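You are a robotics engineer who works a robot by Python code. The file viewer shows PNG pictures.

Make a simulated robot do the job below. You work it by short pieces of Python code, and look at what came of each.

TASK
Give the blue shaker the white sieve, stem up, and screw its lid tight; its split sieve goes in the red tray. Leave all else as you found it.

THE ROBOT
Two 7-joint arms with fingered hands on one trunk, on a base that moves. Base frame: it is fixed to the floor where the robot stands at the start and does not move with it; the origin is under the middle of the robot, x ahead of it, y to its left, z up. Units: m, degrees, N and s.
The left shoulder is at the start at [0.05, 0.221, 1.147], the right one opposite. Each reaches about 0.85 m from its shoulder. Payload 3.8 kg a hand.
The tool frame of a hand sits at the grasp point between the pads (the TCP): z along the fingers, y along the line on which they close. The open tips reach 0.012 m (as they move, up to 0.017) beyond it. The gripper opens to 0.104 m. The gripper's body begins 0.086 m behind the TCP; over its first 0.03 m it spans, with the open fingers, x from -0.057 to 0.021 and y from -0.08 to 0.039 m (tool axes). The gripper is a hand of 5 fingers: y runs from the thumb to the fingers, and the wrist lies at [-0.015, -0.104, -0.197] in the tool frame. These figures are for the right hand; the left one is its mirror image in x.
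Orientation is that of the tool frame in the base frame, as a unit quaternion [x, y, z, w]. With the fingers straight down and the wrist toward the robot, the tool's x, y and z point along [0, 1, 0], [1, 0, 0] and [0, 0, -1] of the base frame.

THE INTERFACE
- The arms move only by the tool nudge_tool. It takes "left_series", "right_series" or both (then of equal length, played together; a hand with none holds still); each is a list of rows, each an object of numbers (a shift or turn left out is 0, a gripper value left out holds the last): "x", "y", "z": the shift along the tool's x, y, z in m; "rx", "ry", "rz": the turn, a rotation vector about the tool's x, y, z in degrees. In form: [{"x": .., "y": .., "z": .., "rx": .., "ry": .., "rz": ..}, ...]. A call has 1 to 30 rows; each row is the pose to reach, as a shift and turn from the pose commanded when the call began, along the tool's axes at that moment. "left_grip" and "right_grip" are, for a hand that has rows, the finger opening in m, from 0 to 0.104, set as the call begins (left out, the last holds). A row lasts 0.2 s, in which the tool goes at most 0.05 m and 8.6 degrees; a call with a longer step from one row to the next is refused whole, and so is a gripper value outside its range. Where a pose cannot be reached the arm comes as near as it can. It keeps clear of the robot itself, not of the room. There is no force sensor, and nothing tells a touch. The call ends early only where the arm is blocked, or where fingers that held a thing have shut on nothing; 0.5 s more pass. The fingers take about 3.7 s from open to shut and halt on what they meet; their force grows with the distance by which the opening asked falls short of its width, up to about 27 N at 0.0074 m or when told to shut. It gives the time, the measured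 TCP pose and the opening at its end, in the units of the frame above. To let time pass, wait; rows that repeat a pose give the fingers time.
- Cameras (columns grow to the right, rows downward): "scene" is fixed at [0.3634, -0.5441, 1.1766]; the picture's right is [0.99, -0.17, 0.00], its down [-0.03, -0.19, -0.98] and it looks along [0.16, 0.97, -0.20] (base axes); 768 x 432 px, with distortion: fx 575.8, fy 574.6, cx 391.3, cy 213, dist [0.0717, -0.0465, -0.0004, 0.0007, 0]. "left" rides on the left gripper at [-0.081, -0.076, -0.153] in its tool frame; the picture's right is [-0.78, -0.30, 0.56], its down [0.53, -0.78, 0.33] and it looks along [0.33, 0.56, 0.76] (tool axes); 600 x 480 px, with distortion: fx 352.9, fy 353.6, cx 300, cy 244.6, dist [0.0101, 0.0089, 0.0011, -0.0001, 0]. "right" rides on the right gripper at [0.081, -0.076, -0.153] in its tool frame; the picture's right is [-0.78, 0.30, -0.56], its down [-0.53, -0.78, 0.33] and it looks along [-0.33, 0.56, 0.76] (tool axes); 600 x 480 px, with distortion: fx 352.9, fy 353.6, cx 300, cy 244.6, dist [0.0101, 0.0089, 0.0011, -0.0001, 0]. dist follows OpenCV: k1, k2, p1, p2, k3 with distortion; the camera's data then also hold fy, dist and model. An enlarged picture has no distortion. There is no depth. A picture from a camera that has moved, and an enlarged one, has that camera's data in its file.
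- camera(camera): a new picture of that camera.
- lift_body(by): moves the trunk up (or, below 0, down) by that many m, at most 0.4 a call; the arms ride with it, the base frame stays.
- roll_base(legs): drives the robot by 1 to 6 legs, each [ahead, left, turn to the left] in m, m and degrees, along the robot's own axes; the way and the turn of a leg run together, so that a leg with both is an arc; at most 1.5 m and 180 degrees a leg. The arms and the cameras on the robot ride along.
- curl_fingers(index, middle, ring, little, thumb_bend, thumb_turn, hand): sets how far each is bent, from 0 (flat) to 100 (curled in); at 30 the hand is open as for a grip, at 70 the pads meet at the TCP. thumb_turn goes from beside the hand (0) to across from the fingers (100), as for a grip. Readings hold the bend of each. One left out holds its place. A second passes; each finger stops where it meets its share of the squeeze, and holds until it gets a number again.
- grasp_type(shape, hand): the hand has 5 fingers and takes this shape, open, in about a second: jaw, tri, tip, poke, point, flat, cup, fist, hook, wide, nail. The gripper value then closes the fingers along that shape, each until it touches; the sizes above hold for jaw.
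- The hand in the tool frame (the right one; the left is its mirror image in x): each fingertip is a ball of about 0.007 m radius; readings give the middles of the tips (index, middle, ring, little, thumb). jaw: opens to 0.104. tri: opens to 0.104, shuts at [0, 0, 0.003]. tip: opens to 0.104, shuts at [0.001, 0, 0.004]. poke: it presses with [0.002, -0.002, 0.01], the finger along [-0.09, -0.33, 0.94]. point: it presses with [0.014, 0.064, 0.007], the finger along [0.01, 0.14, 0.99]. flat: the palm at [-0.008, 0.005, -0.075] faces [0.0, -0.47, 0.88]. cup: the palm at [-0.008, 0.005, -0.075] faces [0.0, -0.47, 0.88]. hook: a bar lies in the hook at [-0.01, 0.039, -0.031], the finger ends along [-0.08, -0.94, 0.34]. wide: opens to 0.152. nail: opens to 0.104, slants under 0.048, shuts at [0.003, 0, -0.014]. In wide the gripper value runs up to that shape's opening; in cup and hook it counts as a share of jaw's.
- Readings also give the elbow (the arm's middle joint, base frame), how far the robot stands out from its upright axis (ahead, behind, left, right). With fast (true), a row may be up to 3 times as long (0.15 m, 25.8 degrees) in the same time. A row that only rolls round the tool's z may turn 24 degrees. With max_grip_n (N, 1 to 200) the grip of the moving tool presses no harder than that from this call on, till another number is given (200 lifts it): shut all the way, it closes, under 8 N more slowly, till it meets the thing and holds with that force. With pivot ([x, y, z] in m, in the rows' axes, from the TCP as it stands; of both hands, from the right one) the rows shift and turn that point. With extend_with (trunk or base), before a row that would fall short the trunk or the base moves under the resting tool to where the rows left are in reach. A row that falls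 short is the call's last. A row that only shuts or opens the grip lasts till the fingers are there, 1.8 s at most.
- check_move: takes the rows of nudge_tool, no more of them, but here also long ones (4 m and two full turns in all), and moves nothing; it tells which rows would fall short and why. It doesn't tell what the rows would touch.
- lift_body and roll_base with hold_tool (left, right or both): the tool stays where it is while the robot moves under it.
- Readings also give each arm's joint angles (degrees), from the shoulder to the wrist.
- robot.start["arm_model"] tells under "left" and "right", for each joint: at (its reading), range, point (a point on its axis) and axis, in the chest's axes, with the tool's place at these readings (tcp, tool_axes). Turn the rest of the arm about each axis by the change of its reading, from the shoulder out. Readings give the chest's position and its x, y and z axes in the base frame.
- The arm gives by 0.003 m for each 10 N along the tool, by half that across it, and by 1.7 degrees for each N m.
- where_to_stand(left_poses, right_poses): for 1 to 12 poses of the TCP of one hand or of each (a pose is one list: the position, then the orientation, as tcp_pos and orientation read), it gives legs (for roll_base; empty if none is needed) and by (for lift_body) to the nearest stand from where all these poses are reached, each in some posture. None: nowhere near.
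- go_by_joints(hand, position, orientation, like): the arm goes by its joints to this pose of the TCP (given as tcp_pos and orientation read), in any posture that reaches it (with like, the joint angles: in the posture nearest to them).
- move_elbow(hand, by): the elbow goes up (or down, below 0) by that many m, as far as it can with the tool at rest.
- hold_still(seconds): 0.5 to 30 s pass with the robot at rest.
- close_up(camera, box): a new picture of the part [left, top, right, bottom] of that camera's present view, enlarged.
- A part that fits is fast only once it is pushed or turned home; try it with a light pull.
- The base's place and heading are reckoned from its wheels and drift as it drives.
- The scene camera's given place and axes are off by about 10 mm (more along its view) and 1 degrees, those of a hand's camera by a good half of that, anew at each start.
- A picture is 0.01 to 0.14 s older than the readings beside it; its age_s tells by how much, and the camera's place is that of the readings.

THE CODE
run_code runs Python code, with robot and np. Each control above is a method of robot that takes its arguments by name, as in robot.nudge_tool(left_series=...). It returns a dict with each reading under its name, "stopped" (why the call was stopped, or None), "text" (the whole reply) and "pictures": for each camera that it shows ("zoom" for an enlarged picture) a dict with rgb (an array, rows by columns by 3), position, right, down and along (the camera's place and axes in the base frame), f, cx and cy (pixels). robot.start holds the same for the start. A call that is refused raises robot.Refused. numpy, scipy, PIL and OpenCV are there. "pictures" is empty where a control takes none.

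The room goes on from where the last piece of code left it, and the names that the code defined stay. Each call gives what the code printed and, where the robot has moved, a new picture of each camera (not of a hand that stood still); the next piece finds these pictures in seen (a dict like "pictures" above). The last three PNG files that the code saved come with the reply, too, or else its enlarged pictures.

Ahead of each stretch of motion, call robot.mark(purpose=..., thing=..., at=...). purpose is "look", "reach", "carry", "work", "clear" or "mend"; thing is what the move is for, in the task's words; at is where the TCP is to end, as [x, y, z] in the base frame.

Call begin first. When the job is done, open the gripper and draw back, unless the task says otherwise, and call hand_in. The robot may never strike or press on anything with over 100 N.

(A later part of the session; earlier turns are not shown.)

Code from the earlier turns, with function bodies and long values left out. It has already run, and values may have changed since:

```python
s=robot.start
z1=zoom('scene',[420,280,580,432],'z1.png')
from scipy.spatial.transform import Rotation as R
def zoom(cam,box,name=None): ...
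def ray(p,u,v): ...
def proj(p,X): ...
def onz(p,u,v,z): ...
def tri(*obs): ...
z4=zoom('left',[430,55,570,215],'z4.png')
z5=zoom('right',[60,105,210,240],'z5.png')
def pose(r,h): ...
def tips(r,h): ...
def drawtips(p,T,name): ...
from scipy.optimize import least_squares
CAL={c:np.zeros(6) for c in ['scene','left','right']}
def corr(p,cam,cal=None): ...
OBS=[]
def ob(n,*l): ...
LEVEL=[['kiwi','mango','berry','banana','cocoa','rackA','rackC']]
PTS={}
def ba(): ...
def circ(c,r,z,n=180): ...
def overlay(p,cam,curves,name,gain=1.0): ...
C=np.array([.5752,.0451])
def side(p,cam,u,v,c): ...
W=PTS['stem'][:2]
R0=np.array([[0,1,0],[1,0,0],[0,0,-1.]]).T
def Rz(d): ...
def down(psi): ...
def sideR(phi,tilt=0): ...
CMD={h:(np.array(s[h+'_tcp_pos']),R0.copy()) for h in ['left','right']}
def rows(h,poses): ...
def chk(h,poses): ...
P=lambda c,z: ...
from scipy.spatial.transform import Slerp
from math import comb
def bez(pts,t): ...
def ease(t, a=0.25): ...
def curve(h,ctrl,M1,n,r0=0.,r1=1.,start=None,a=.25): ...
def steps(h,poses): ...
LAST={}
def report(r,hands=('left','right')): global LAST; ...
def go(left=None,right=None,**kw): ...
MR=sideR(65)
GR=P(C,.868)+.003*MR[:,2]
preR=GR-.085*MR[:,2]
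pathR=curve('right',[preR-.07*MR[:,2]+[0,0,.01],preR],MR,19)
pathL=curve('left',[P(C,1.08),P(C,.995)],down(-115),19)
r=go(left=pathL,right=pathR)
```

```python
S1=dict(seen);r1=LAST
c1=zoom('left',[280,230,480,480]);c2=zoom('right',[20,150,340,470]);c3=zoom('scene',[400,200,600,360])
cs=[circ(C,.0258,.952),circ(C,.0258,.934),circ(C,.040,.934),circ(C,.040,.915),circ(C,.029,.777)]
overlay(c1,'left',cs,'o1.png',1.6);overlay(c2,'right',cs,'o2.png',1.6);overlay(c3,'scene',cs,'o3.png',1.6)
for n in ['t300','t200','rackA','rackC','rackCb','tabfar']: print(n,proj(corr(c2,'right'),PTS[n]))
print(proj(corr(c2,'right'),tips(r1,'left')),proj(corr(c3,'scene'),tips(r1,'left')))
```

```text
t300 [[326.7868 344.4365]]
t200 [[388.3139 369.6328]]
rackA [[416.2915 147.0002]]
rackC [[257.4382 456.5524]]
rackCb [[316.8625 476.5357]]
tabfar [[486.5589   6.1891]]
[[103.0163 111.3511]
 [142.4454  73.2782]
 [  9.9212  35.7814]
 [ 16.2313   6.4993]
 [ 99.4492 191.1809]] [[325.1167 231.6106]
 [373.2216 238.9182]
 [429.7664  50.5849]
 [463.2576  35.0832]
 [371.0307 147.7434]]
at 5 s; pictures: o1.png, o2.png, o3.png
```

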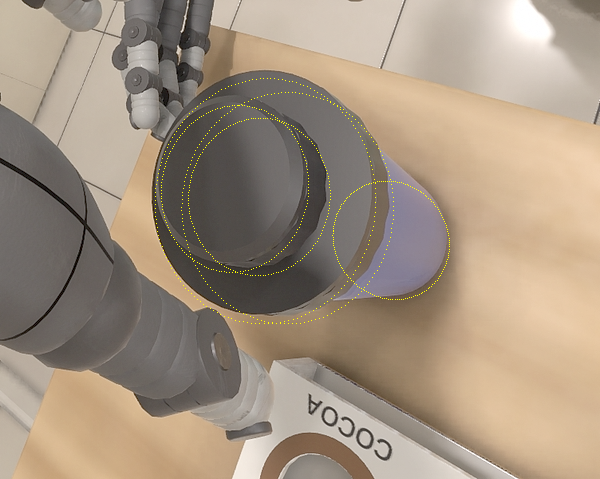

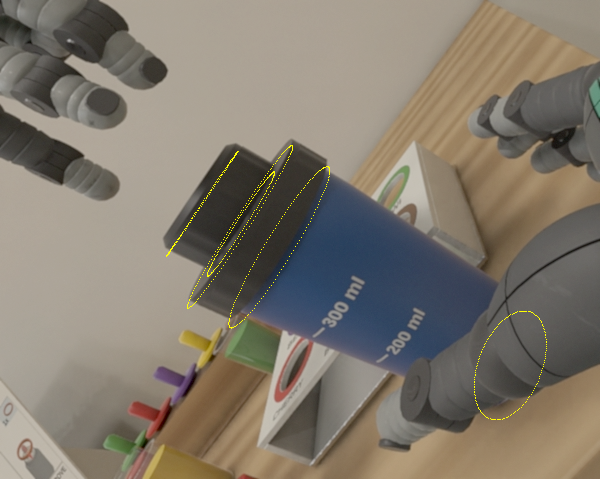

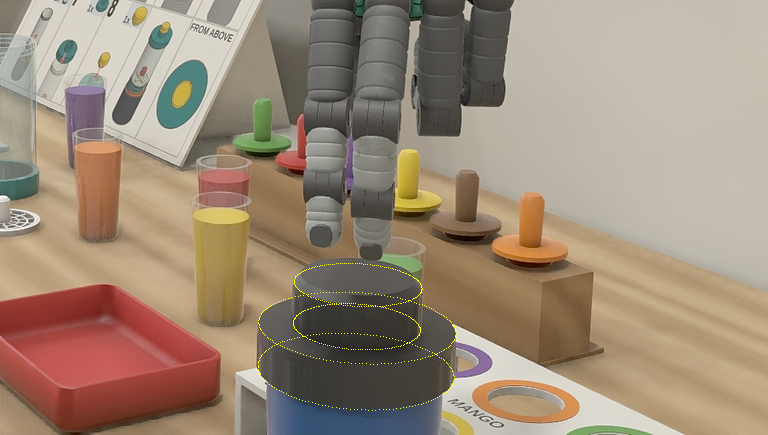

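```python
from scipy.spatial import ConvexHull
from scipy.ndimage import map_coordinates,gaussian_filter
ob('t300',('right',c2,313,338,2));ob('t200',('right',c2,376,362,2))
ob('rackA',('right',c2,414,142,1.5));ob('rackC',('right',c2,257,446,1.5));ob('rackCb',('right',c2,313,465,2));ob('tabfar',('right',c2,490,1,2))
T1=tips(r1,'left');T1r=tips(r1,'right')
ob(T1[0],('right',c2,103,107,4),('scene',c3,323,231,3));ob(T1[1],('right',c2,145,68,4),('scene',c3,371,239,3));ob(T1[4],('right',c2,102,184,4))
ob('captop',('left',c1,227,181,3))
LID=np.array([C[0],C[1],.915,.934,.954,.040,.0258])
def lidparts(L):
    c=L[:2];return [np.vstack([circ(c,L[5],L[2],73),circ(c,L[5],L[3],73)]),np.vstack([circ(c,L[6],L[3],73),circ(c,L[6],L[4]-.0025,73),circ(c,L[6]-.0025,L[4],73)])]
def fproj(q,X):
    X=X-q['position'];d=X@q['along'];return np.stack([q['cx']+q['f']*(X@q['right'])/d,q['cy']+q['f']*(X@q['down'])/d],1)
def sdist(q,parts,U):
    ds=[]
    for X in parts:
        E=ConvexHull(fproj(q,X)).equations;ds.append((U@E[:,:2].T+E[:,2]).max(1))
    return np.min(ds,0)
def edges(p,cam,parts,k=12,thr=6):
    q=corr(p,cam);g=gaussian_filter(p['rgb'].astype(float).max(2),1.0);out=[]
    for X in parts:
        U=fproj(q,X);H=ConvexHull(U)
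        for (i,j),e in zip(H.simplices,H.equations):
            l=np.linalg.norm(U[i]-U[j])
            if l<2: continue
            m=max(1,int(l/9))
            for t in (np.arange(m)+.5)/m:
                u=U[i]*(1-t)+U[j]*t
                if sdist(q,parts,u[None])[0]<-.5: continue
                ss=np.arange(-k,k+.1,.25);pp=u+ss[:,None]*e[:2]
                if pp.min()<1 or pp[:,0].max()>g.shape[1]-2 or pp[:,1].max()>g.shape[0]-2: continue
                v=map_coordinates(g,[pp[:,1],pp[:,0]],order=3);gr=np.gradient(v,ss)
                dark=np.r_[np.full(12,v[0]),v[:-12]]<75
                gr=gr*dark;b=gr.argmax()
                if gr[b]>thr and 2<b<len(ss)-3: out.append(pp[b])
    return np.array(out)
SIL=[(cam,p,edges(p,cam,lidparts(LID))) for cam,p in [('scene',z1),('left',z4),('right',z5),('left',c1),('right',c2)]]
print([len(x[2]) for x in SIL])
def ba(quiet=False):
    global LID
    names=sorted({o[0] for o in OBS if isinstance(o[0],str)})
    x0=[CAL[c] for c in CAL]
    for n in names:
        x0.append(tri(*[(corr(o[2],o[1]),o[3],o[4]) for o in OBS if isinstance(o[0],str) and o[0]==n])[0])
    x0=np.concatenate(x0+[LID])
    def un(x): return {c:x[6*i:6*i+6] for i,c in enumerate(CAL)},{n:x[18+3*i:21+3*i] for i,n in enumerate(names)}
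    def f(x):
        cal,Q=un(x);r=[]
        for n,cam,p,u,v,sg in OBS:
            X=Q[n] if isinstance(n,str) else n
            r+=list((proj(corr(p,cam,cal),X)[0]-[u,v])/sg)
        for c in cal:
            k=1 if c=='scene' else .55
            r+=list(cal[c][:3]/np.radians(.7*k))+list(cal[c][3:]/(np.array([.007,.007,.012])*k))
        for L in LEVEL:
            zz=np.array([Q[n][2] for n in L]);r+=list((zz-zz.mean())/.0004)
        parts=lidparts(x[-7:])
        for cam,p,U in SIL: r+=list(sdist(corr(p,cam,cal),parts,U)/2.5)
        return np.array(r)
    so=least_squares(f,x0,x_scale=.01,loss='cauchy',max_nfev=25)
    cal,Q=un(so.x);CAL.update(cal);PTS.update(Q);LID=so.x[-7:]
    sd=np.sqrt(np.diag(np.linalg.pinv(so.jac.T@so.jac)))
    for c in cal: print(c,np.degrees(cal[c][:3]),cal[c][3:])
    for i,n in enumerate(names): print(n,Q[n],sd[18+3*i:21+3*i])
    print('LID',LID,sd[-7:]);print('median',np.median(np.abs(so.fun)),'point max',np.abs(so.fun[:2*len(OBS)]).max())
    return so
so=ba()
C=LID[:2].copy()
for i,(cam,p) in enumerate([('left',c1),('right',c2),('scene',c3)]): overlay(p,cam,lidparts(LID)+[circ(C,.029,.777)],f'o{i+1}.png',1.6)
```

```text
[100, 80, 74, 56, 69]
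scene [0.8541 0.9107 0.3185] [-0.0094  0.0056  0.0034]
left [0.2516 0.3294 0.2453] [-0.0041  0.0012  0.0024]
right [0.1661 0.0696 0.5591] [ 0.0023 -0.0033 -0.0145]
banana [0.6551 0.1644 0.8288] [0.0012 0.0011 0.0013]
berry [0.7046 0.249  0.8288] [0.0015 0.0016 0.0013]
captop [0.5752 0.0446 0.9545] [0.0009 0.0009 0.0009]
cocoa [0.6745 0.0995 0.8288] [0.0011 0.001  0.0012]
kiwi [0.7438 0.122  0.8287] [0.0014 0.0012 0.0013]
mango [0.7243 0.1856 0.8287] [0.0012 0.0013 0.0013]
rackA [0.7942 0.0968 0.8288] [0.0016 0.0011 0.0012]
rackC [0.5832 0.2502 0.8288] [0.001  0.0013 0.0012]
rackCb [0.585  0.2512 0.7826] [0.0017 0.0019 0.0027]
sievec [0.5094 0.6836 0.7906] [0.0021 0.0074 0.0047]
stem [0.5097 0.6837 0.8091] [0.0021 0.0075 0.0046]
t100 [0.5422 0.05   0.819 ] [0.0012 0.0007 0.0024]
t200 [0.5409 0.0504 0.8511] [0.0007 0.0007 0.0012]
t300 [0.5393 0.0508 0.883 ] [0.0007 0.0006 0.001 ]
tabfar [1.1643 0.0488 0.7713] [0.0105 0.0023 0.0051]
LID [0.5744 0.0431 0.9167 0.9346 0.9569 0.0404 0.0256] [0.0005 0.0004 0.0006 0.0006 0.0005 0.0002 0.0003]
median 0.18613709453116295 point max 2.384020272295951
at 5 s; pictures: o1.png, o2.png, o3.png
```

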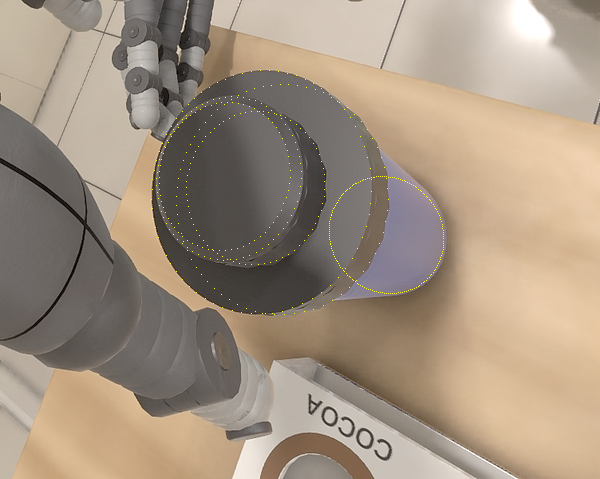

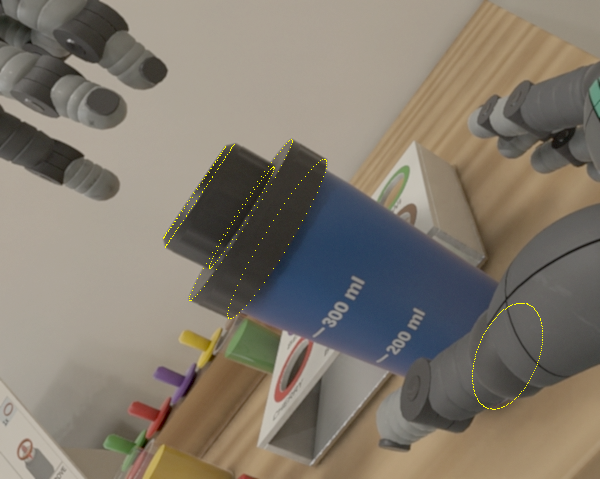

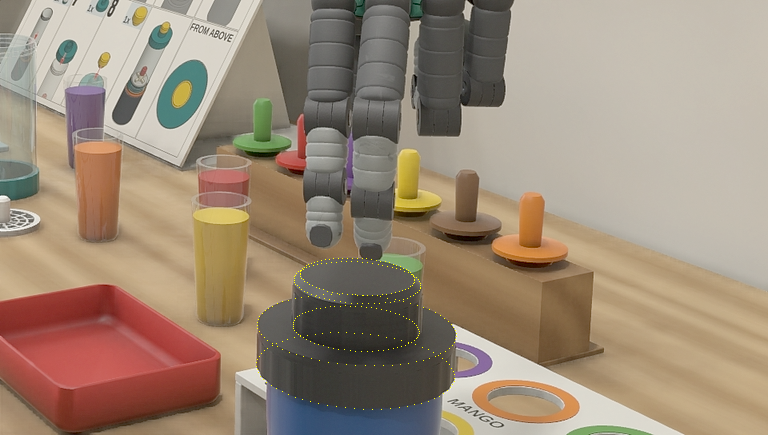

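```python
GR=P(C,.869)+.003*MR[:,2]
ZG=.930
robot.mark(purpose='reach',thing='blue shaker (hold its body) and its lid',at=GR.tolist())
r=go(left=curve('left',[P(C,ZG)],down(-115),7),right=curve('right',[GR],MR,7))
r=go(right=[CMD['right']]*2,right_grip=0.0)
```

```text
t 7.1 stopped None chest [0.0106, -0.0012, 1.1529]
left [0.5741 0.0433 0.9313] err mm [-0.3  0.2  1.3] rot err [0.1 0.1 0. ] w 0.102 q [82.0, 13.4, -56.8, 49.6, 95.8, -96.4, -80.8] elbow [0.3325, 0.2649, 1.0815]
   bend [31.0, 30.0, 95.0, 96.0, 30.0, 97.0] tips [[-0.0088, 0.0582, 0.0032], [0.0089, 0.0588, 0.0044], [0.0243, -0.0075, -0.054], [0.037, -0.008, -0.0608], [-0.001, -0.0606, 0.0015]]
right [0.5751 0.0438 0.868 ] err mm [-0.6 -2.  -1. ] rot err [-0.  -0.   0.2] w 0.1039 q [16.0, 11.0, -32.5, 92.5, -39.9, -5.5, 143.3] elbow [0.114, -0.2601, 0.8624]
   bend [30.0, 30.0, 30.0, 30.0, 30.0, 97.0] tips [[0.0065, 0.0579, 0.0031], [-0.0108, 0.0591, 0.0035], [-0.028, 0.0584, -0.0004], [-0.0431, 0.0571, -0.0189], [-0.0004, -0.0586, 0.0018]]
t 9.6 stopped None chest [0.0107, -0.0011, 1.1529]
left [0.5743 0.0435 0.931 ] err mm [-0.1  0.4  1. ] rot err [0.1 0.1 0. ] w 0.102 q [82.0, 13.4, -56.8, 49.5, 95.8, -96.4, -80.8] elbow [0.3325, 0.2649, 1.0815]
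   bend [31.0, 30.0, 95.0, 96.0, 30.0, 97.0] tips [[-0.0088, 0.0582, 0.0032], [0.0089, 0.0588, 0.0044], [0.0243, -0.0075, -0.054], [0.037, -0.008, -0.0608], [-0.001, -0.0606, 0.0015]]
right [0.575  0.0437 0.8682] err mm [-0.7 -2.1 -0.8] rot err [-0.1 -0.   0.1] w 0.0555 q [16.0, 10.9, -32.5, 92.5, -40.0, -5.4, 143.3] elbow [0.114, -0.2601, 0.8624]
   bend [46.0, 46.0, 47.0, 50.0, 53.0, 99.0] tips [[0.0061, 0.0385, 0.0038], [-0.0116, 0.0381, 0.0042], [-0.0276, 0.0381, 0.0], [-0.0416, 0.0352, -0.0127], [0.0007, -0.0369, 0.0035]]
at 10 s; pictures: scene, right, left
```

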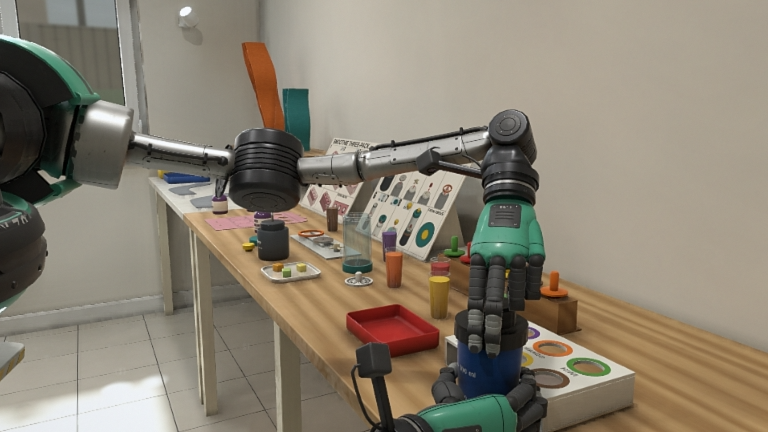

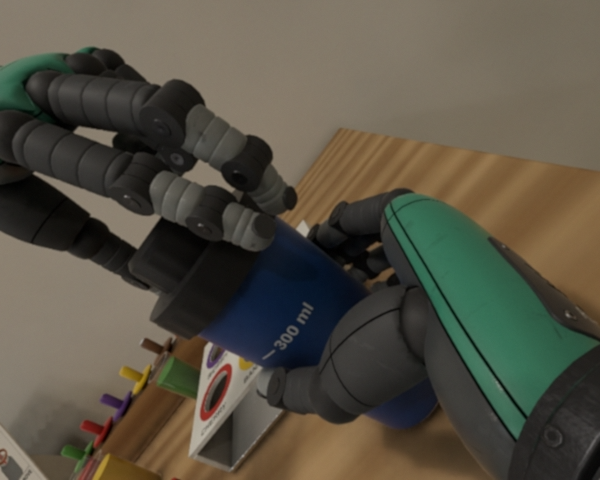

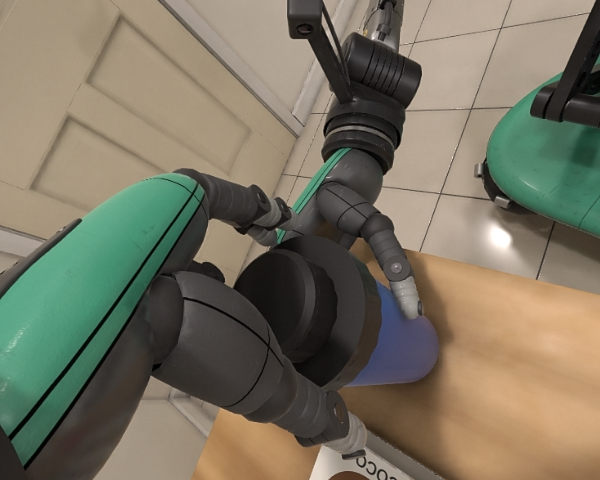

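```python
def look3(curves,boxes=None,gain=1.6):
    boxes=boxes or dict(left=[190,190,460,470],right=[100,170,450,450],scene=[410,280,580,410])
    out={}
    for i,(cam,b) in enumerate(boxes.items()):
        out[cam]=zoom(cam,b);overlay(out[cam],cam,curves,f'o{i+1}.png',gain)
    return out
D=look3(lidparts(LID)+[circ(C,.029,.779)])
print(proj(corr(D['right'],'right'),PTS['t300']))
```

```text
[[285.9906 325.9516]]
at 10 s; pictures: o1.png, o2.png, o3.png
```

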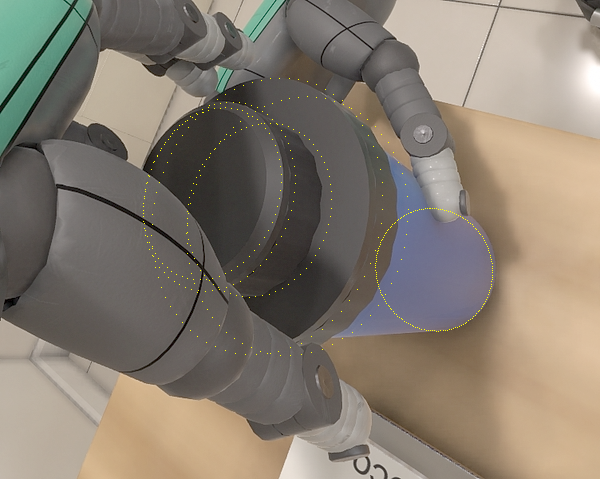

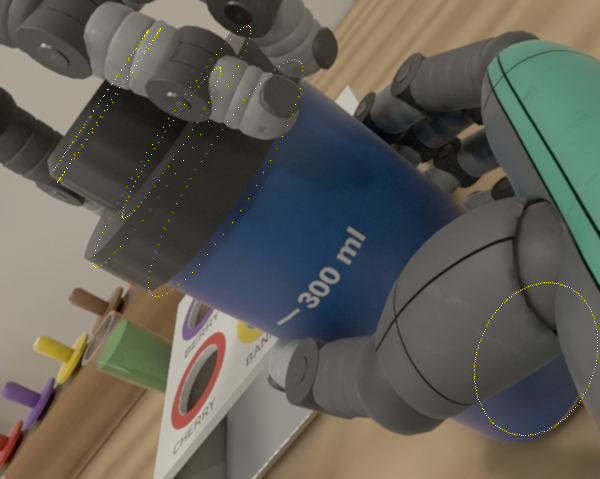

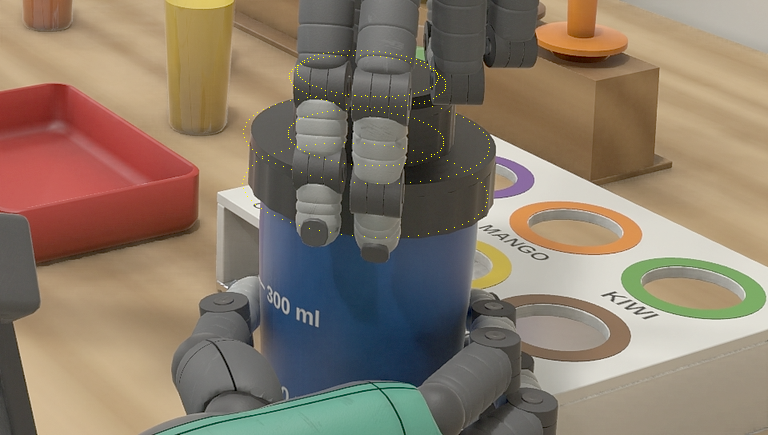

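```python
def lidat(x):
    # x: cx,cy,z bottom, tilt about x, tilt about y
    o=np.array([LID[0],LID[1],LID[2]]);M=R.from_rotvec([x[3],x[4],0]).as_matrix()
    return [(X-o)@M.T+x[:3] for X in lidparts(LID)]
def fitlid(D,x0,k=14):
    x=np.array(x0,float)
    for kk in (k,6):
        E={c:edges(p,c,lidat(x),kk) for c,p in D.items()}
        E={c:e for c,e in E.items() if len(e)}
        f=lambda x:np.concatenate([sdist(corr(D[c],c),lidat(x),E[c])/1.5 for c in E]+[x[3:]/.05])
        so=least_squares(f,x,loss='cauchy',x_scale=.01);x=so.x
    print('lid',x[:3],'tilt',np.degrees(x[3:]),{c:len(E[c]) for c in E},np.median(np.abs(so.fun)))
    return x
xl=fitlid(D,[C[0]+.002,C[1],LID[2],0,0])
for i,c in enumerate(D): overlay(D[c],c,lidat(xl),f'o{i+1}.png',1.6)
```

```text
lid [0.5755 0.0411 0.9176] tilt [0.9529 1.1911] {'left': 46, 'right': 28, 'scene': 67} 0.3961254225044968
at 10 s; pictures: o1.png, o2.png, o3.png
```

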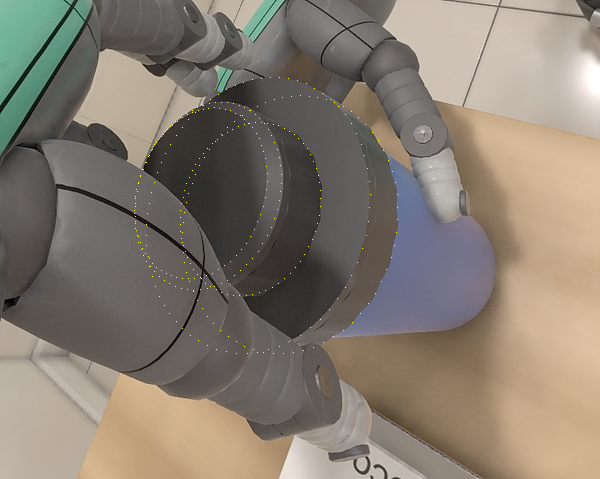

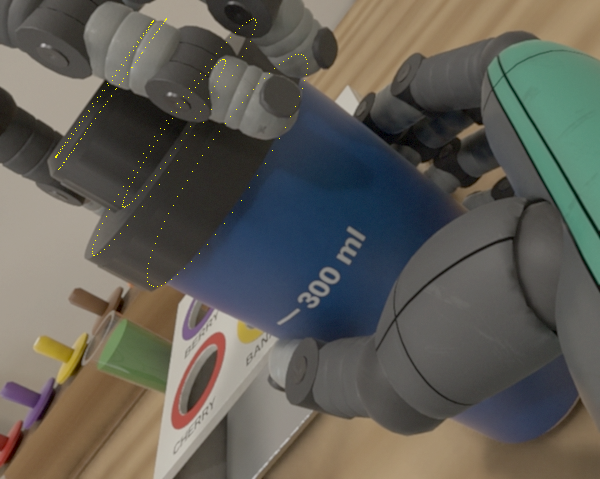

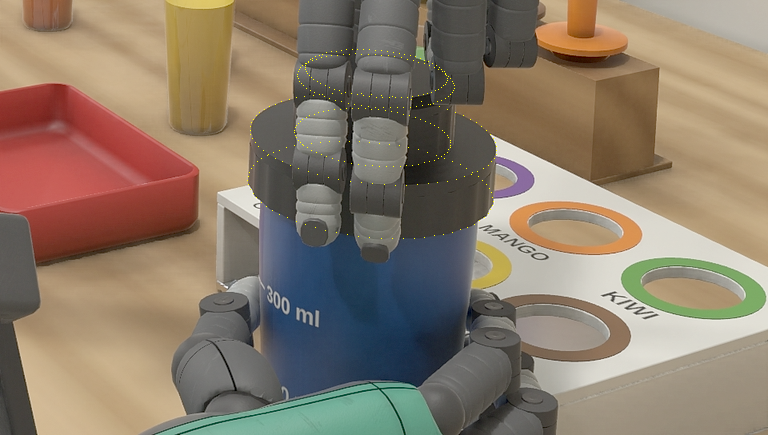

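```python
C=np.array([.5755,.0415])
robot.mark(purpose='work',thing='lid of the blue shaker (unscrew)',at=P(C,ZG).tolist())
r=go(left=[(P(C,ZG),down(-115))]*2,left_grip=0.0)
def turn(c,z0,z1,a0,a1,step=11):
    n=int(np.ceil(abs(a1-a0)/step/.8));return [(P(c,z0+(z1-z0)*ease(i/n,.2)),down(a0+(a1-a0)*ease(i/n,.2))) for i in range(1,n+1)]
if r['left_width']>.06:
    r=go(left=turn(C,ZG,ZG+.0007,-115,-45))
D=look3(lidat(xl))
```

```text
t 10.4 stopped None chest [0.0106, -0.0011, 1.1529]
left [0.5743 0.0417 0.9305] err mm [-1.2  0.2  0.5] rot err [0.1 0.1 0. ] w 0.0804 q [82.1, 12.9, -56.8, 48.9, 95.6, -96.3, -80.9] elbow [0.3358, 0.2617, 1.0808]
   bend [41.0, 38.0, 95.0, 96.0, 39.0, 98.0] tips [[-0.0086, 0.0451, 0.0047], [0.0087, 0.048, 0.0031], [0.0243, -0.0075, -0.054], [0.037, -0.008, -0.0608], [0.0002, -0.0494, 0.0031]]
right [0.5749 0.0438 0.8681] err mm [-0.8 -2.  -0.9] rot err [-0.1 -0.   0.1] w 0.0555 q [16.0, 10.9, -32.5, 92.5, -40.0, -5.4, 143.3] elbow [0.114, -0.2601, 0.8624]
   bend [46.0, 46.0, 47.0, 50.0, 53.0, 99.0] tips [[0.0061, 0.0385, 0.0038], [-0.0116, 0.0381, 0.0042], [-0.0268, 0.0374, -0.0003], [-0.0416, 0.0352, -0.0127], [0.0007, -0.0369, 0.0035]]
t 12.7 stopped None chest [0.0103, 0.0006, 1.154]
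left [0.5746 0.0416 0.9299] err mm [-0.9  0.1 -0.8] rot err [-0.   0.1 -0.1] w 0.0701 q [72.8, 32.9, -59.8, 92.8, 65.0, -69.0, 6.5] elbow [0.2866, 0.3562, 1.0489]
   bend [43.0, 43.0, 100.0, 100.0, 45.0, 99.0] tips [[-0.0088, 0.0418, 0.0036], [0.0093, 0.0437, 0.0047], [0.025, -0.0045, -0.0649], [0.037, -0.0057, -0.0703], [-0.0007, -0.0443, 0.0036]]
right [0.575  0.0439 0.8682] err mm [-0.7 -1.9 -0.8] rot err [-0.  -0.   0.2] w 0.0552 q [16.1, 11.1, -32.6, 92.5, -39.9, -5.4, 143.4] elbow [0.1128, -0.2604, 0.8629]
   bend [46.0, 46.0, 47.0, 50.0, 55.0, 100.0] tips [[0.0061, 0.0385, 0.0038], [-0.0116, 0.0381, 0.0042], [-0.0283, 0.0379, -0.0004], [-0.0424, 0.0361, -0.013], [0.0004, -0.038, 0.0029]]
at 13 s; pictures: scene, left, o1.png, o2.png, o3.png
```

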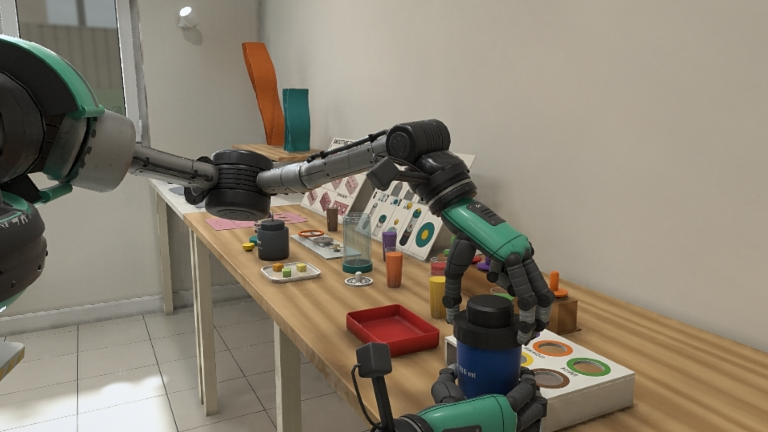

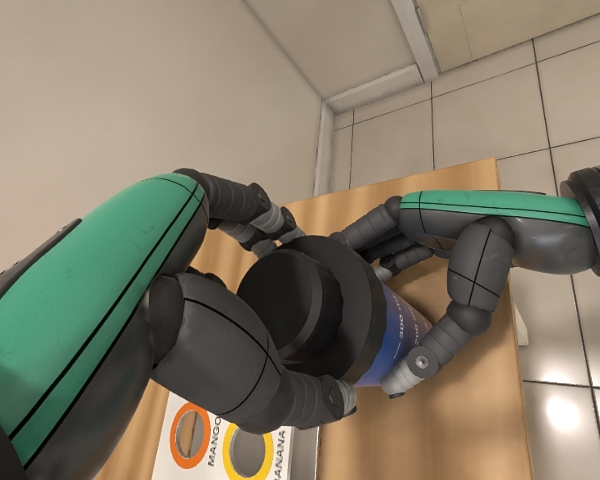

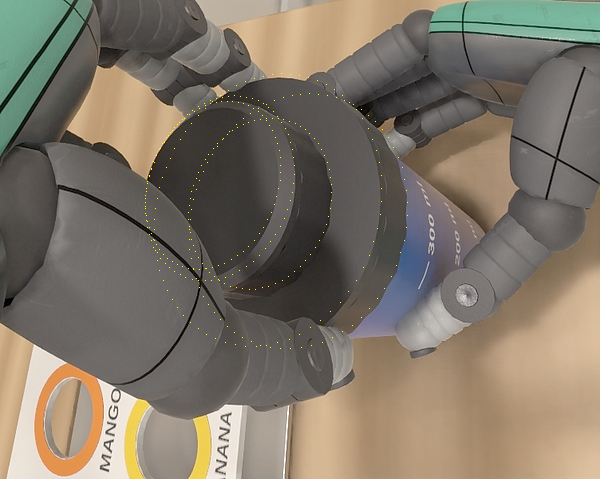

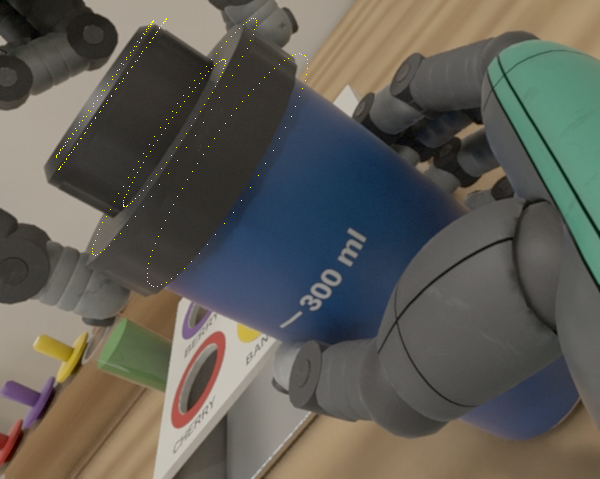

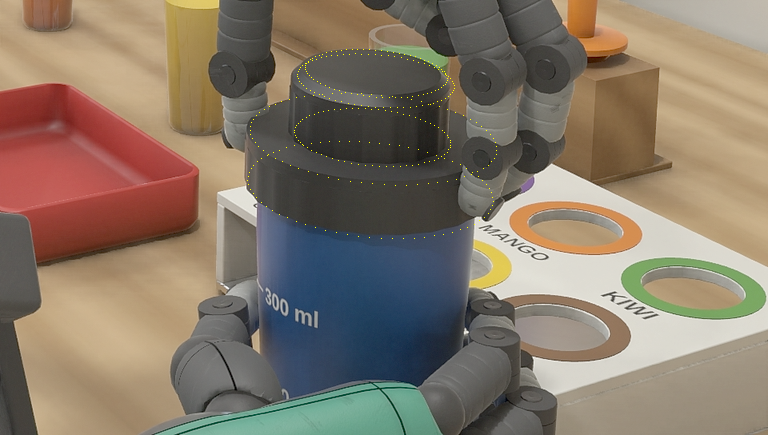

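```python
D1=D
xl1=fitlid(D,xl)
C=np.array([.5750,.0422])
path=turn(C,ZG+.0007,ZG+.002,-45,75)
chk('left',path)
r=go(left=path)
D=look3(lidat(xl1));xl2=fitlid(D,xl1)
```

```text
lid [0.5753 0.0425 0.9176] tilt [-0.2952  0.1816] {'left': 48, 'right': 33, 'scene': 94} 0.5852410557179818
every row is in reach
left fingertips at the last pose, as now bent (base frame): [[0.594, 0.081, 0.929], [0.576, 0.087, 0.929], [0.549, 0.044, 0.998], [0.537, 0.046, 1.003], [0.564, 0.0, 0.93]]
t 15.7 stopped None chest [0.0103, 0.0005, 1.1536]
left [0.575  0.043  0.9319] err mm [ 0.   0.8 -0.1] rot err [ 0.3 -0.3 -0.1] w 0.0691 q [94.9, 4.6, -88.4, 64.9, 58.3, -115.3, 128.8] elbow [0.3419, 0.2154, 1.1321]
   bend [43.0, 42.0, 100.0, 100.0, 46.0, 99.0] tips [[-0.0095, 0.0421, 0.0039], [0.0081, 0.0432, 0.0039], [0.025, -0.0037, -0.0652], [0.0362, -0.0061, -0.0703], [-0.0002, -0.0439, 0.0031]]
right [0.5746 0.0437 0.8682] err mm [-1.1 -2.1 -0.8] rot err [-0.  -0.1  0.3] w 0.055 q [16.0, 11.1, -32.5, 92.5, -40.0, -5.4, 143.4] elbow [0.1134, -0.2619, 0.8642]
   bend [46.0, 46.0, 47.0, 50.0, 55.0, 100.0] tips [[0.0068, 0.0381, 0.0033], [-0.0116, 0.0381, 0.0042], [-0.0283, 0.0379, -0.0004], [-0.0421, 0.0361, -0.0127], [-0.0009, -0.038, 0.0027]]
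lid [0.5738 0.0425 0.9188] tilt [ 0.2184 -0.0452] {'left': 53, 'right': 23, 'scene': 91} 0.26731543175928135
at 16 s; pictures: scene, left, o1.png, o2.png, o3.png
```

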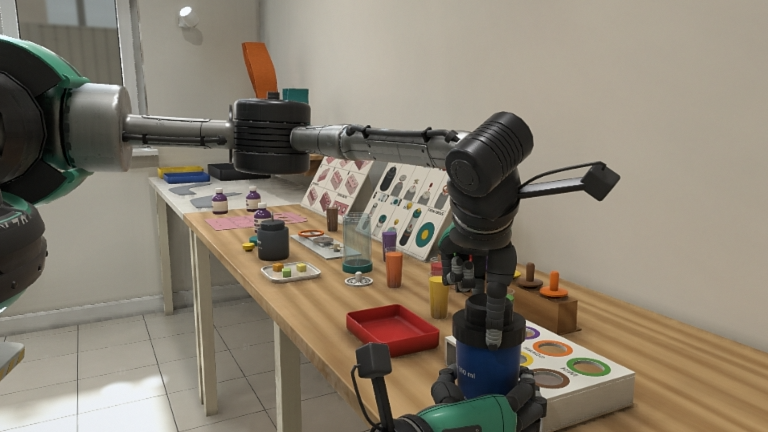

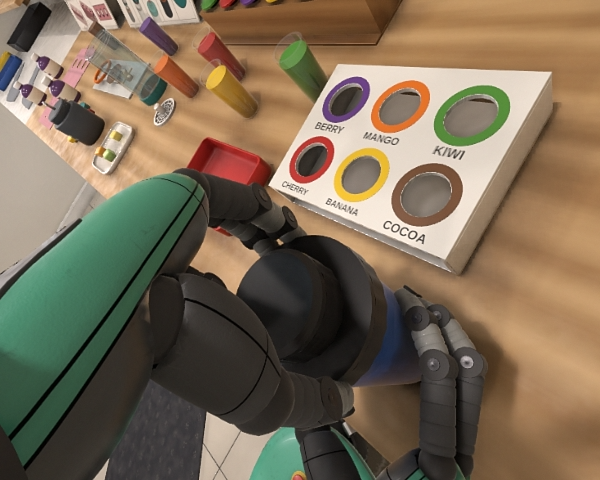

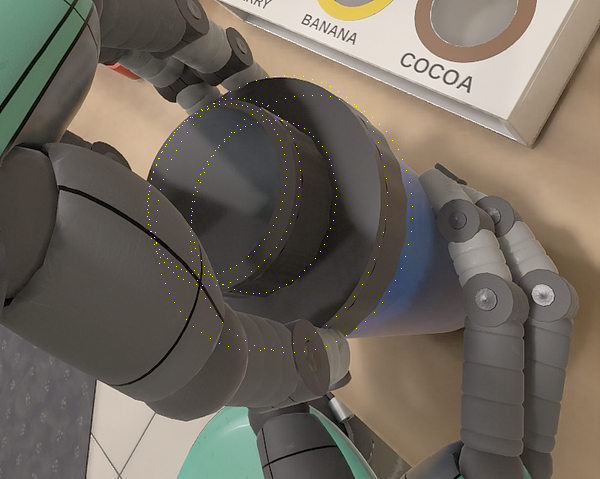

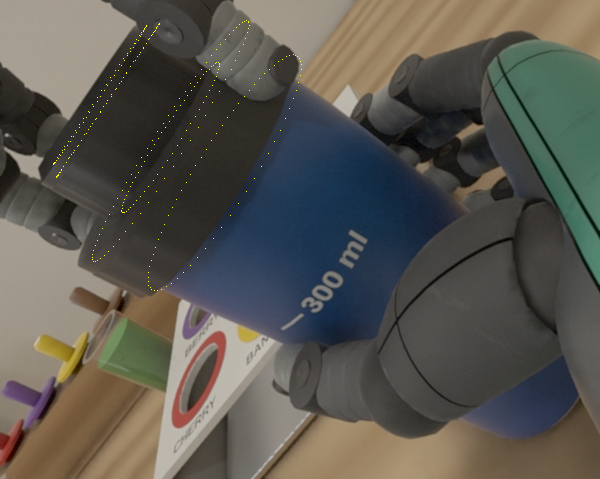

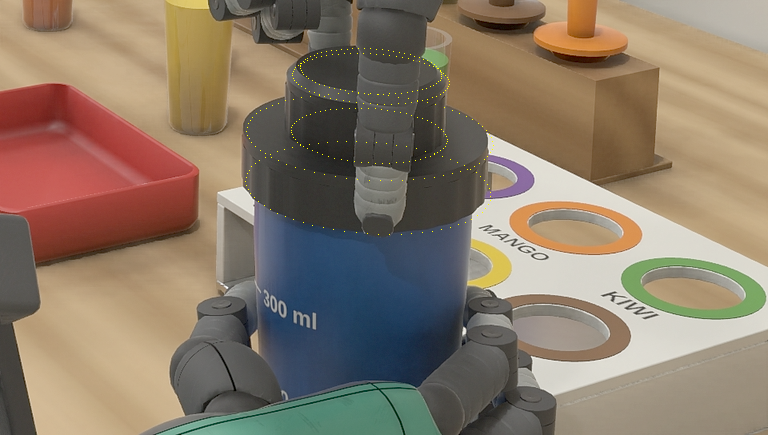

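```python
D2=D;S2=dict(seen)
e1=zoom('left',[110,40,230,140],'e1.png')
e2=zoom('left',[260,40,570,290],'e2.png')
e3=zoom('left',[30,0,330,240],'e3.png')
for n in ['stem','sievec']: print(n,proj(corr(e1,'left'),PTS[n]))
for n in ['kiwi','mango','berry','banana','cocoa','rackA','rackC']: print(n,proj(corr(e2,'left'),PTS[n]))
```

```text
stem [[211.8433 323.4641]]
sievec [[250.3714 352.3712]]
kiwi [[402.9464 148.2199]]
mango [[267.7443 129.57  ]]
berry [[164.1562 115.4727]]
banana [[192.7433 259.3983]]
cocoa [[319.2053 300.0964]]
rackA [[554.7975  69.9354]]
rackC [[ 16.282  281.4795]]
at 16 s; pictures: e1.png, e2.png, e3.png
```

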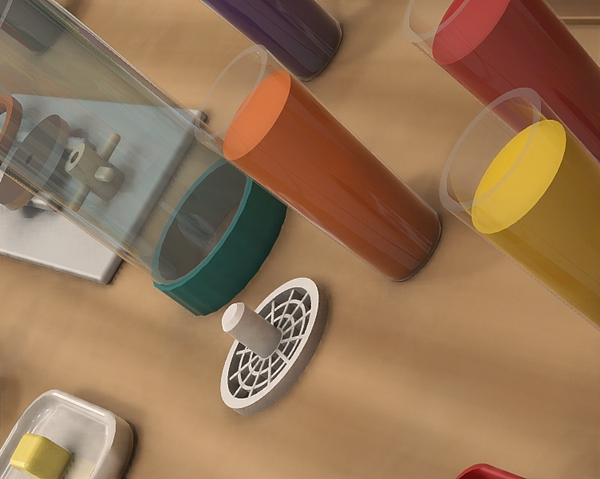

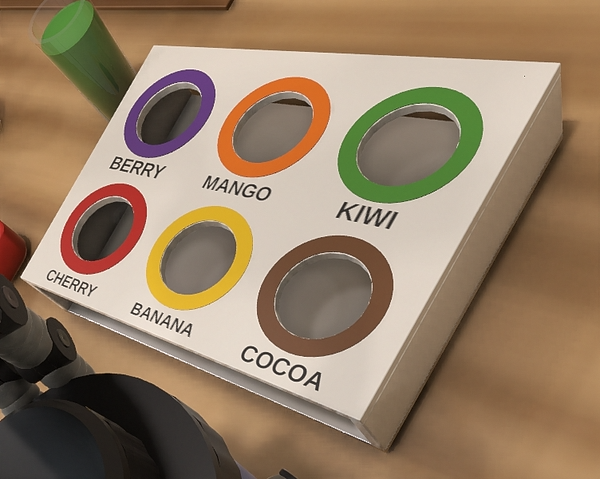

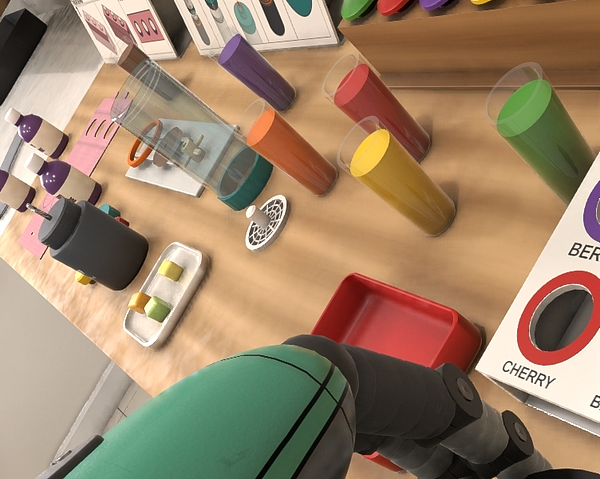

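```python
C=np.array([.5750,.0425]);z=ZG+.002
r=go(left=[CMD['left']]+turn(C,z,z,75,-115,step=8.5)[:29],left_grip=.104) if False else None
back=[CMD['left']]+[(CMD['left'][0],M) for _,M in turn(C,z,z,75,-115,step=18)]
r=go(left=back,left_grip=.104)
Dm=look3(lidat(xl2));xlm=fitlid(Dm,xl2)
if not r['stopped']:
    r=go(left=[CMD['left']]*2+turn(C,z,z+.0022,-115,65,step=12),left_grip=0.)
D=look3(lidat(xl2));xl3=fitlid(D,xl2)
```

```text
t 21.3 stopped None chest [0.0114, 0.0009, 1.1507]
left [0.5745 0.0433 0.9323] err mm [-0.5  1.1  0.3] rot err [ 0.1  0.1 -0.1] w 0.0984 q [91.8, 16.9, -79.2, 49.5, 116.3, -88.3, -83.0] elbow [0.3376, 0.2806, 1.1192]
   bend [30.0, 30.0, 95.0, 96.0, 34.0, 97.0] tips [[-0.009, 0.058, 0.0034], [0.008, 0.0589, 0.0033], [0.025, -0.0069, -0.0562], [0.0357, -0.0085, -0.0619], [-0.0001, -0.0605, 0.0003]]
right [0.5749 0.0437 0.8682] err mm [-0.8 -2.1 -0.8] rot err [-0.  -0.   0.2] w 0.0554 q [16.1, 11.2, -32.7, 92.8, -39.8, -5.7, 143.4] elbow [0.1146, -0.2609, 0.8621]
   bend [46.0, 46.0, 47.0, 50.0, 55.0, 100.0] tips [[0.006, 0.038, 0.004], [-0.0116, 0.0381, 0.0042], [-0.0283, 0.0379, -0.0004], [-0.0432, 0.0362, -0.0117], [0.0001, -0.0386, 0.003]]
lid [0.5747 0.0415 0.9193] tilt [0.596  0.9993] {'left': 48, 'right': 27, 'scene': 72} 0.372523354111119
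t 27.7 stopped None chest [0.0108, 0.0003, 1.1526]
left [0.5758 0.0421 0.935 ] err mm [ 0.8 -0.4  0.8] rot err [ 0.1  0.3 -0.1] w 0.0752 q [100.2, 8.0, -95.7, 71.4, 64.0, -108.1, 124.3] elbow [0.3424, 0.2341, 1.1549]
   bend [43.0, 43.0, 100.0, 100.0, 42.0, 99.0] tips [[-0.0091, 0.042, 0.0036], [0.0087, 0.043, 0.0038], [0.0253, -0.0034, -0.0655], [0.0368, -0.0049, -0.0701], [0.0003, -0.045, 0.0043]]
right [0.5749 0.0439 0.8682] err mm [-0.8 -1.9 -0.8] rot err [-0.1 -0.   0.1] w 0.0548 q [16.0, 10.9, -32.5, 92.4, -40.1, -5.3, 143.4] elbow [0.1147, -0.2625, 0.8598]
   bend [46.0, 46.0, 47.0, 50.0, 55.0, 100.0] tips [[0.006, 0.038, 0.004], [-0.0116, 0.0381, 0.0042], [-0.0283, 0.0379, -0.0004], [-0.0431, 0.0357, -0.0136], [0.0001, -0.0386, 0.003]]
lid [0.5749 0.0445 0.9201] tilt [0.5287 0.346 ] {'left': 49, 'right': 28, 'scene': 94} 0.5280470388293376
at 28 s; pictures: scene, left, o1.png, o2.png, o3.png
```

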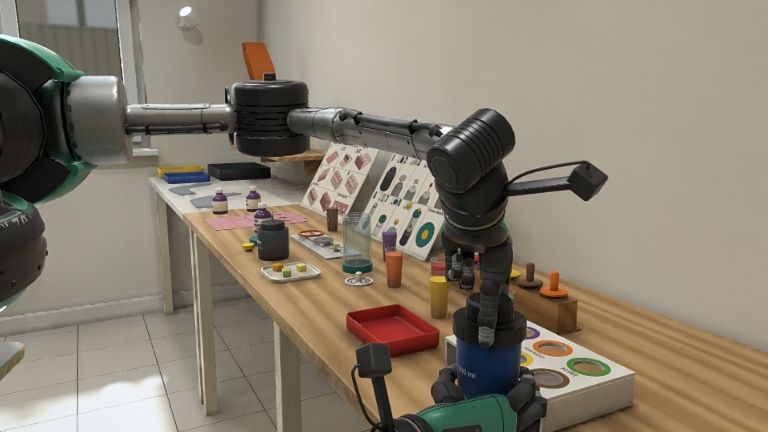

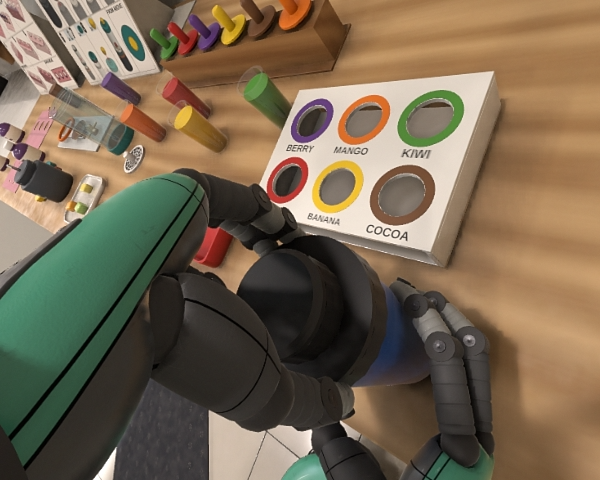

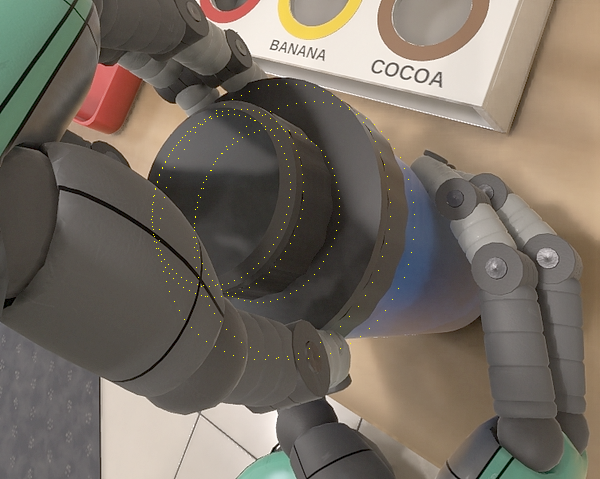

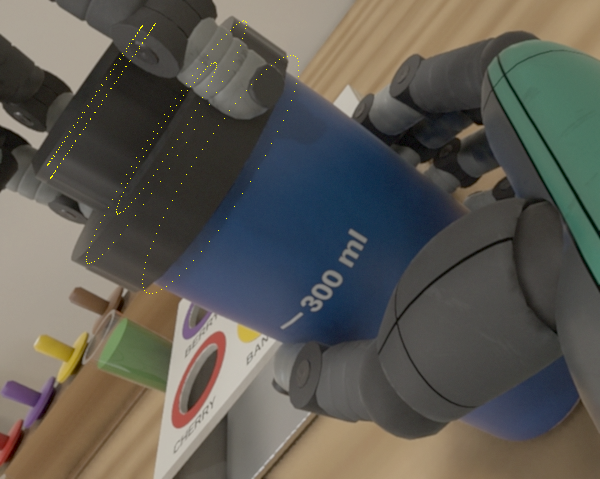

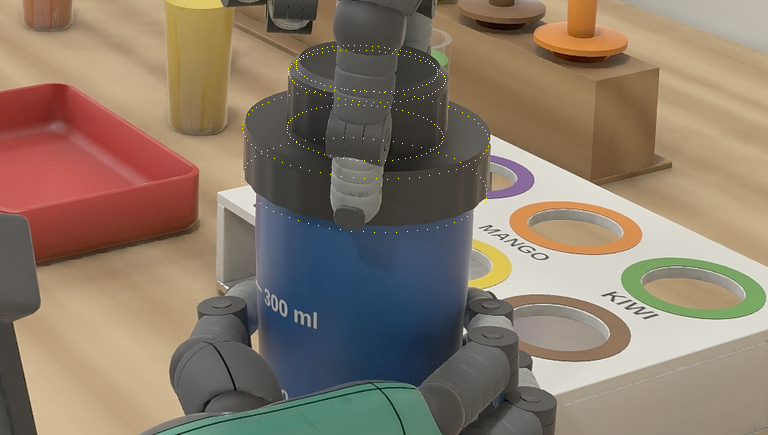

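```python
D3=D
p,M=CMD['left']
r=go(left=[(p+[0,0,.002],M),(p+[0,0,.005],M)])
D=look3(lidat(xl3));xl4=fitlid(D,xl3+[0,0,.004,0,0])
```

```text
t 28.6 stopped None chest [0.0109, 0.0003, 1.1526]
left [0.5738 0.0448 0.9392] err mm [-1.2  2.3  0. ] rot err [ 0.2  0.2 -0.1] w 0.0752 q [100.5, 8.2, -95.4, 71.9, 64.1, -108.5, 124.3] elbow [0.3432, 0.2317, 1.1585]
   bend [43.0, 43.0, 100.0, 100.0, 42.0, 99.0] tips [[-0.0091, 0.042, 0.0036], [0.0087, 0.0426, 0.0046], [0.0253, -0.0034, -0.0655], [0.0368, -0.0049, -0.0701], [0.0003, -0.045, 0.0043]]
right [0.573  0.0451 0.8727] err mm [-2.7 -0.7  3.7] rot err [ 0.  -0.4  0.2] w 0.0551 q [16.0, 11.0, -32.5, 92.7, -40.1, -5.2, 143.3] elbow [0.1147, -0.2625, 0.8598]
   bend [46.0, 46.0, 47.0, 50.0, 55.0, 100.0] tips [[0.006, 0.0374, 0.0043], [-0.0116, 0.0381, 0.0042], [-0.0274, 0.0385, -0.0007], [-0.0432, 0.0345, -0.0133], [0.0001, -0.0386, 0.003]]
lid [0.5731 0.042  0.9251] tilt [0.518  0.6016] {'left': 50, 'right': 51, 'scene': 92} 0.6242175090181329
at 29 s; pictures: scene, right, left, o1.png, o2.png, o3.png
```

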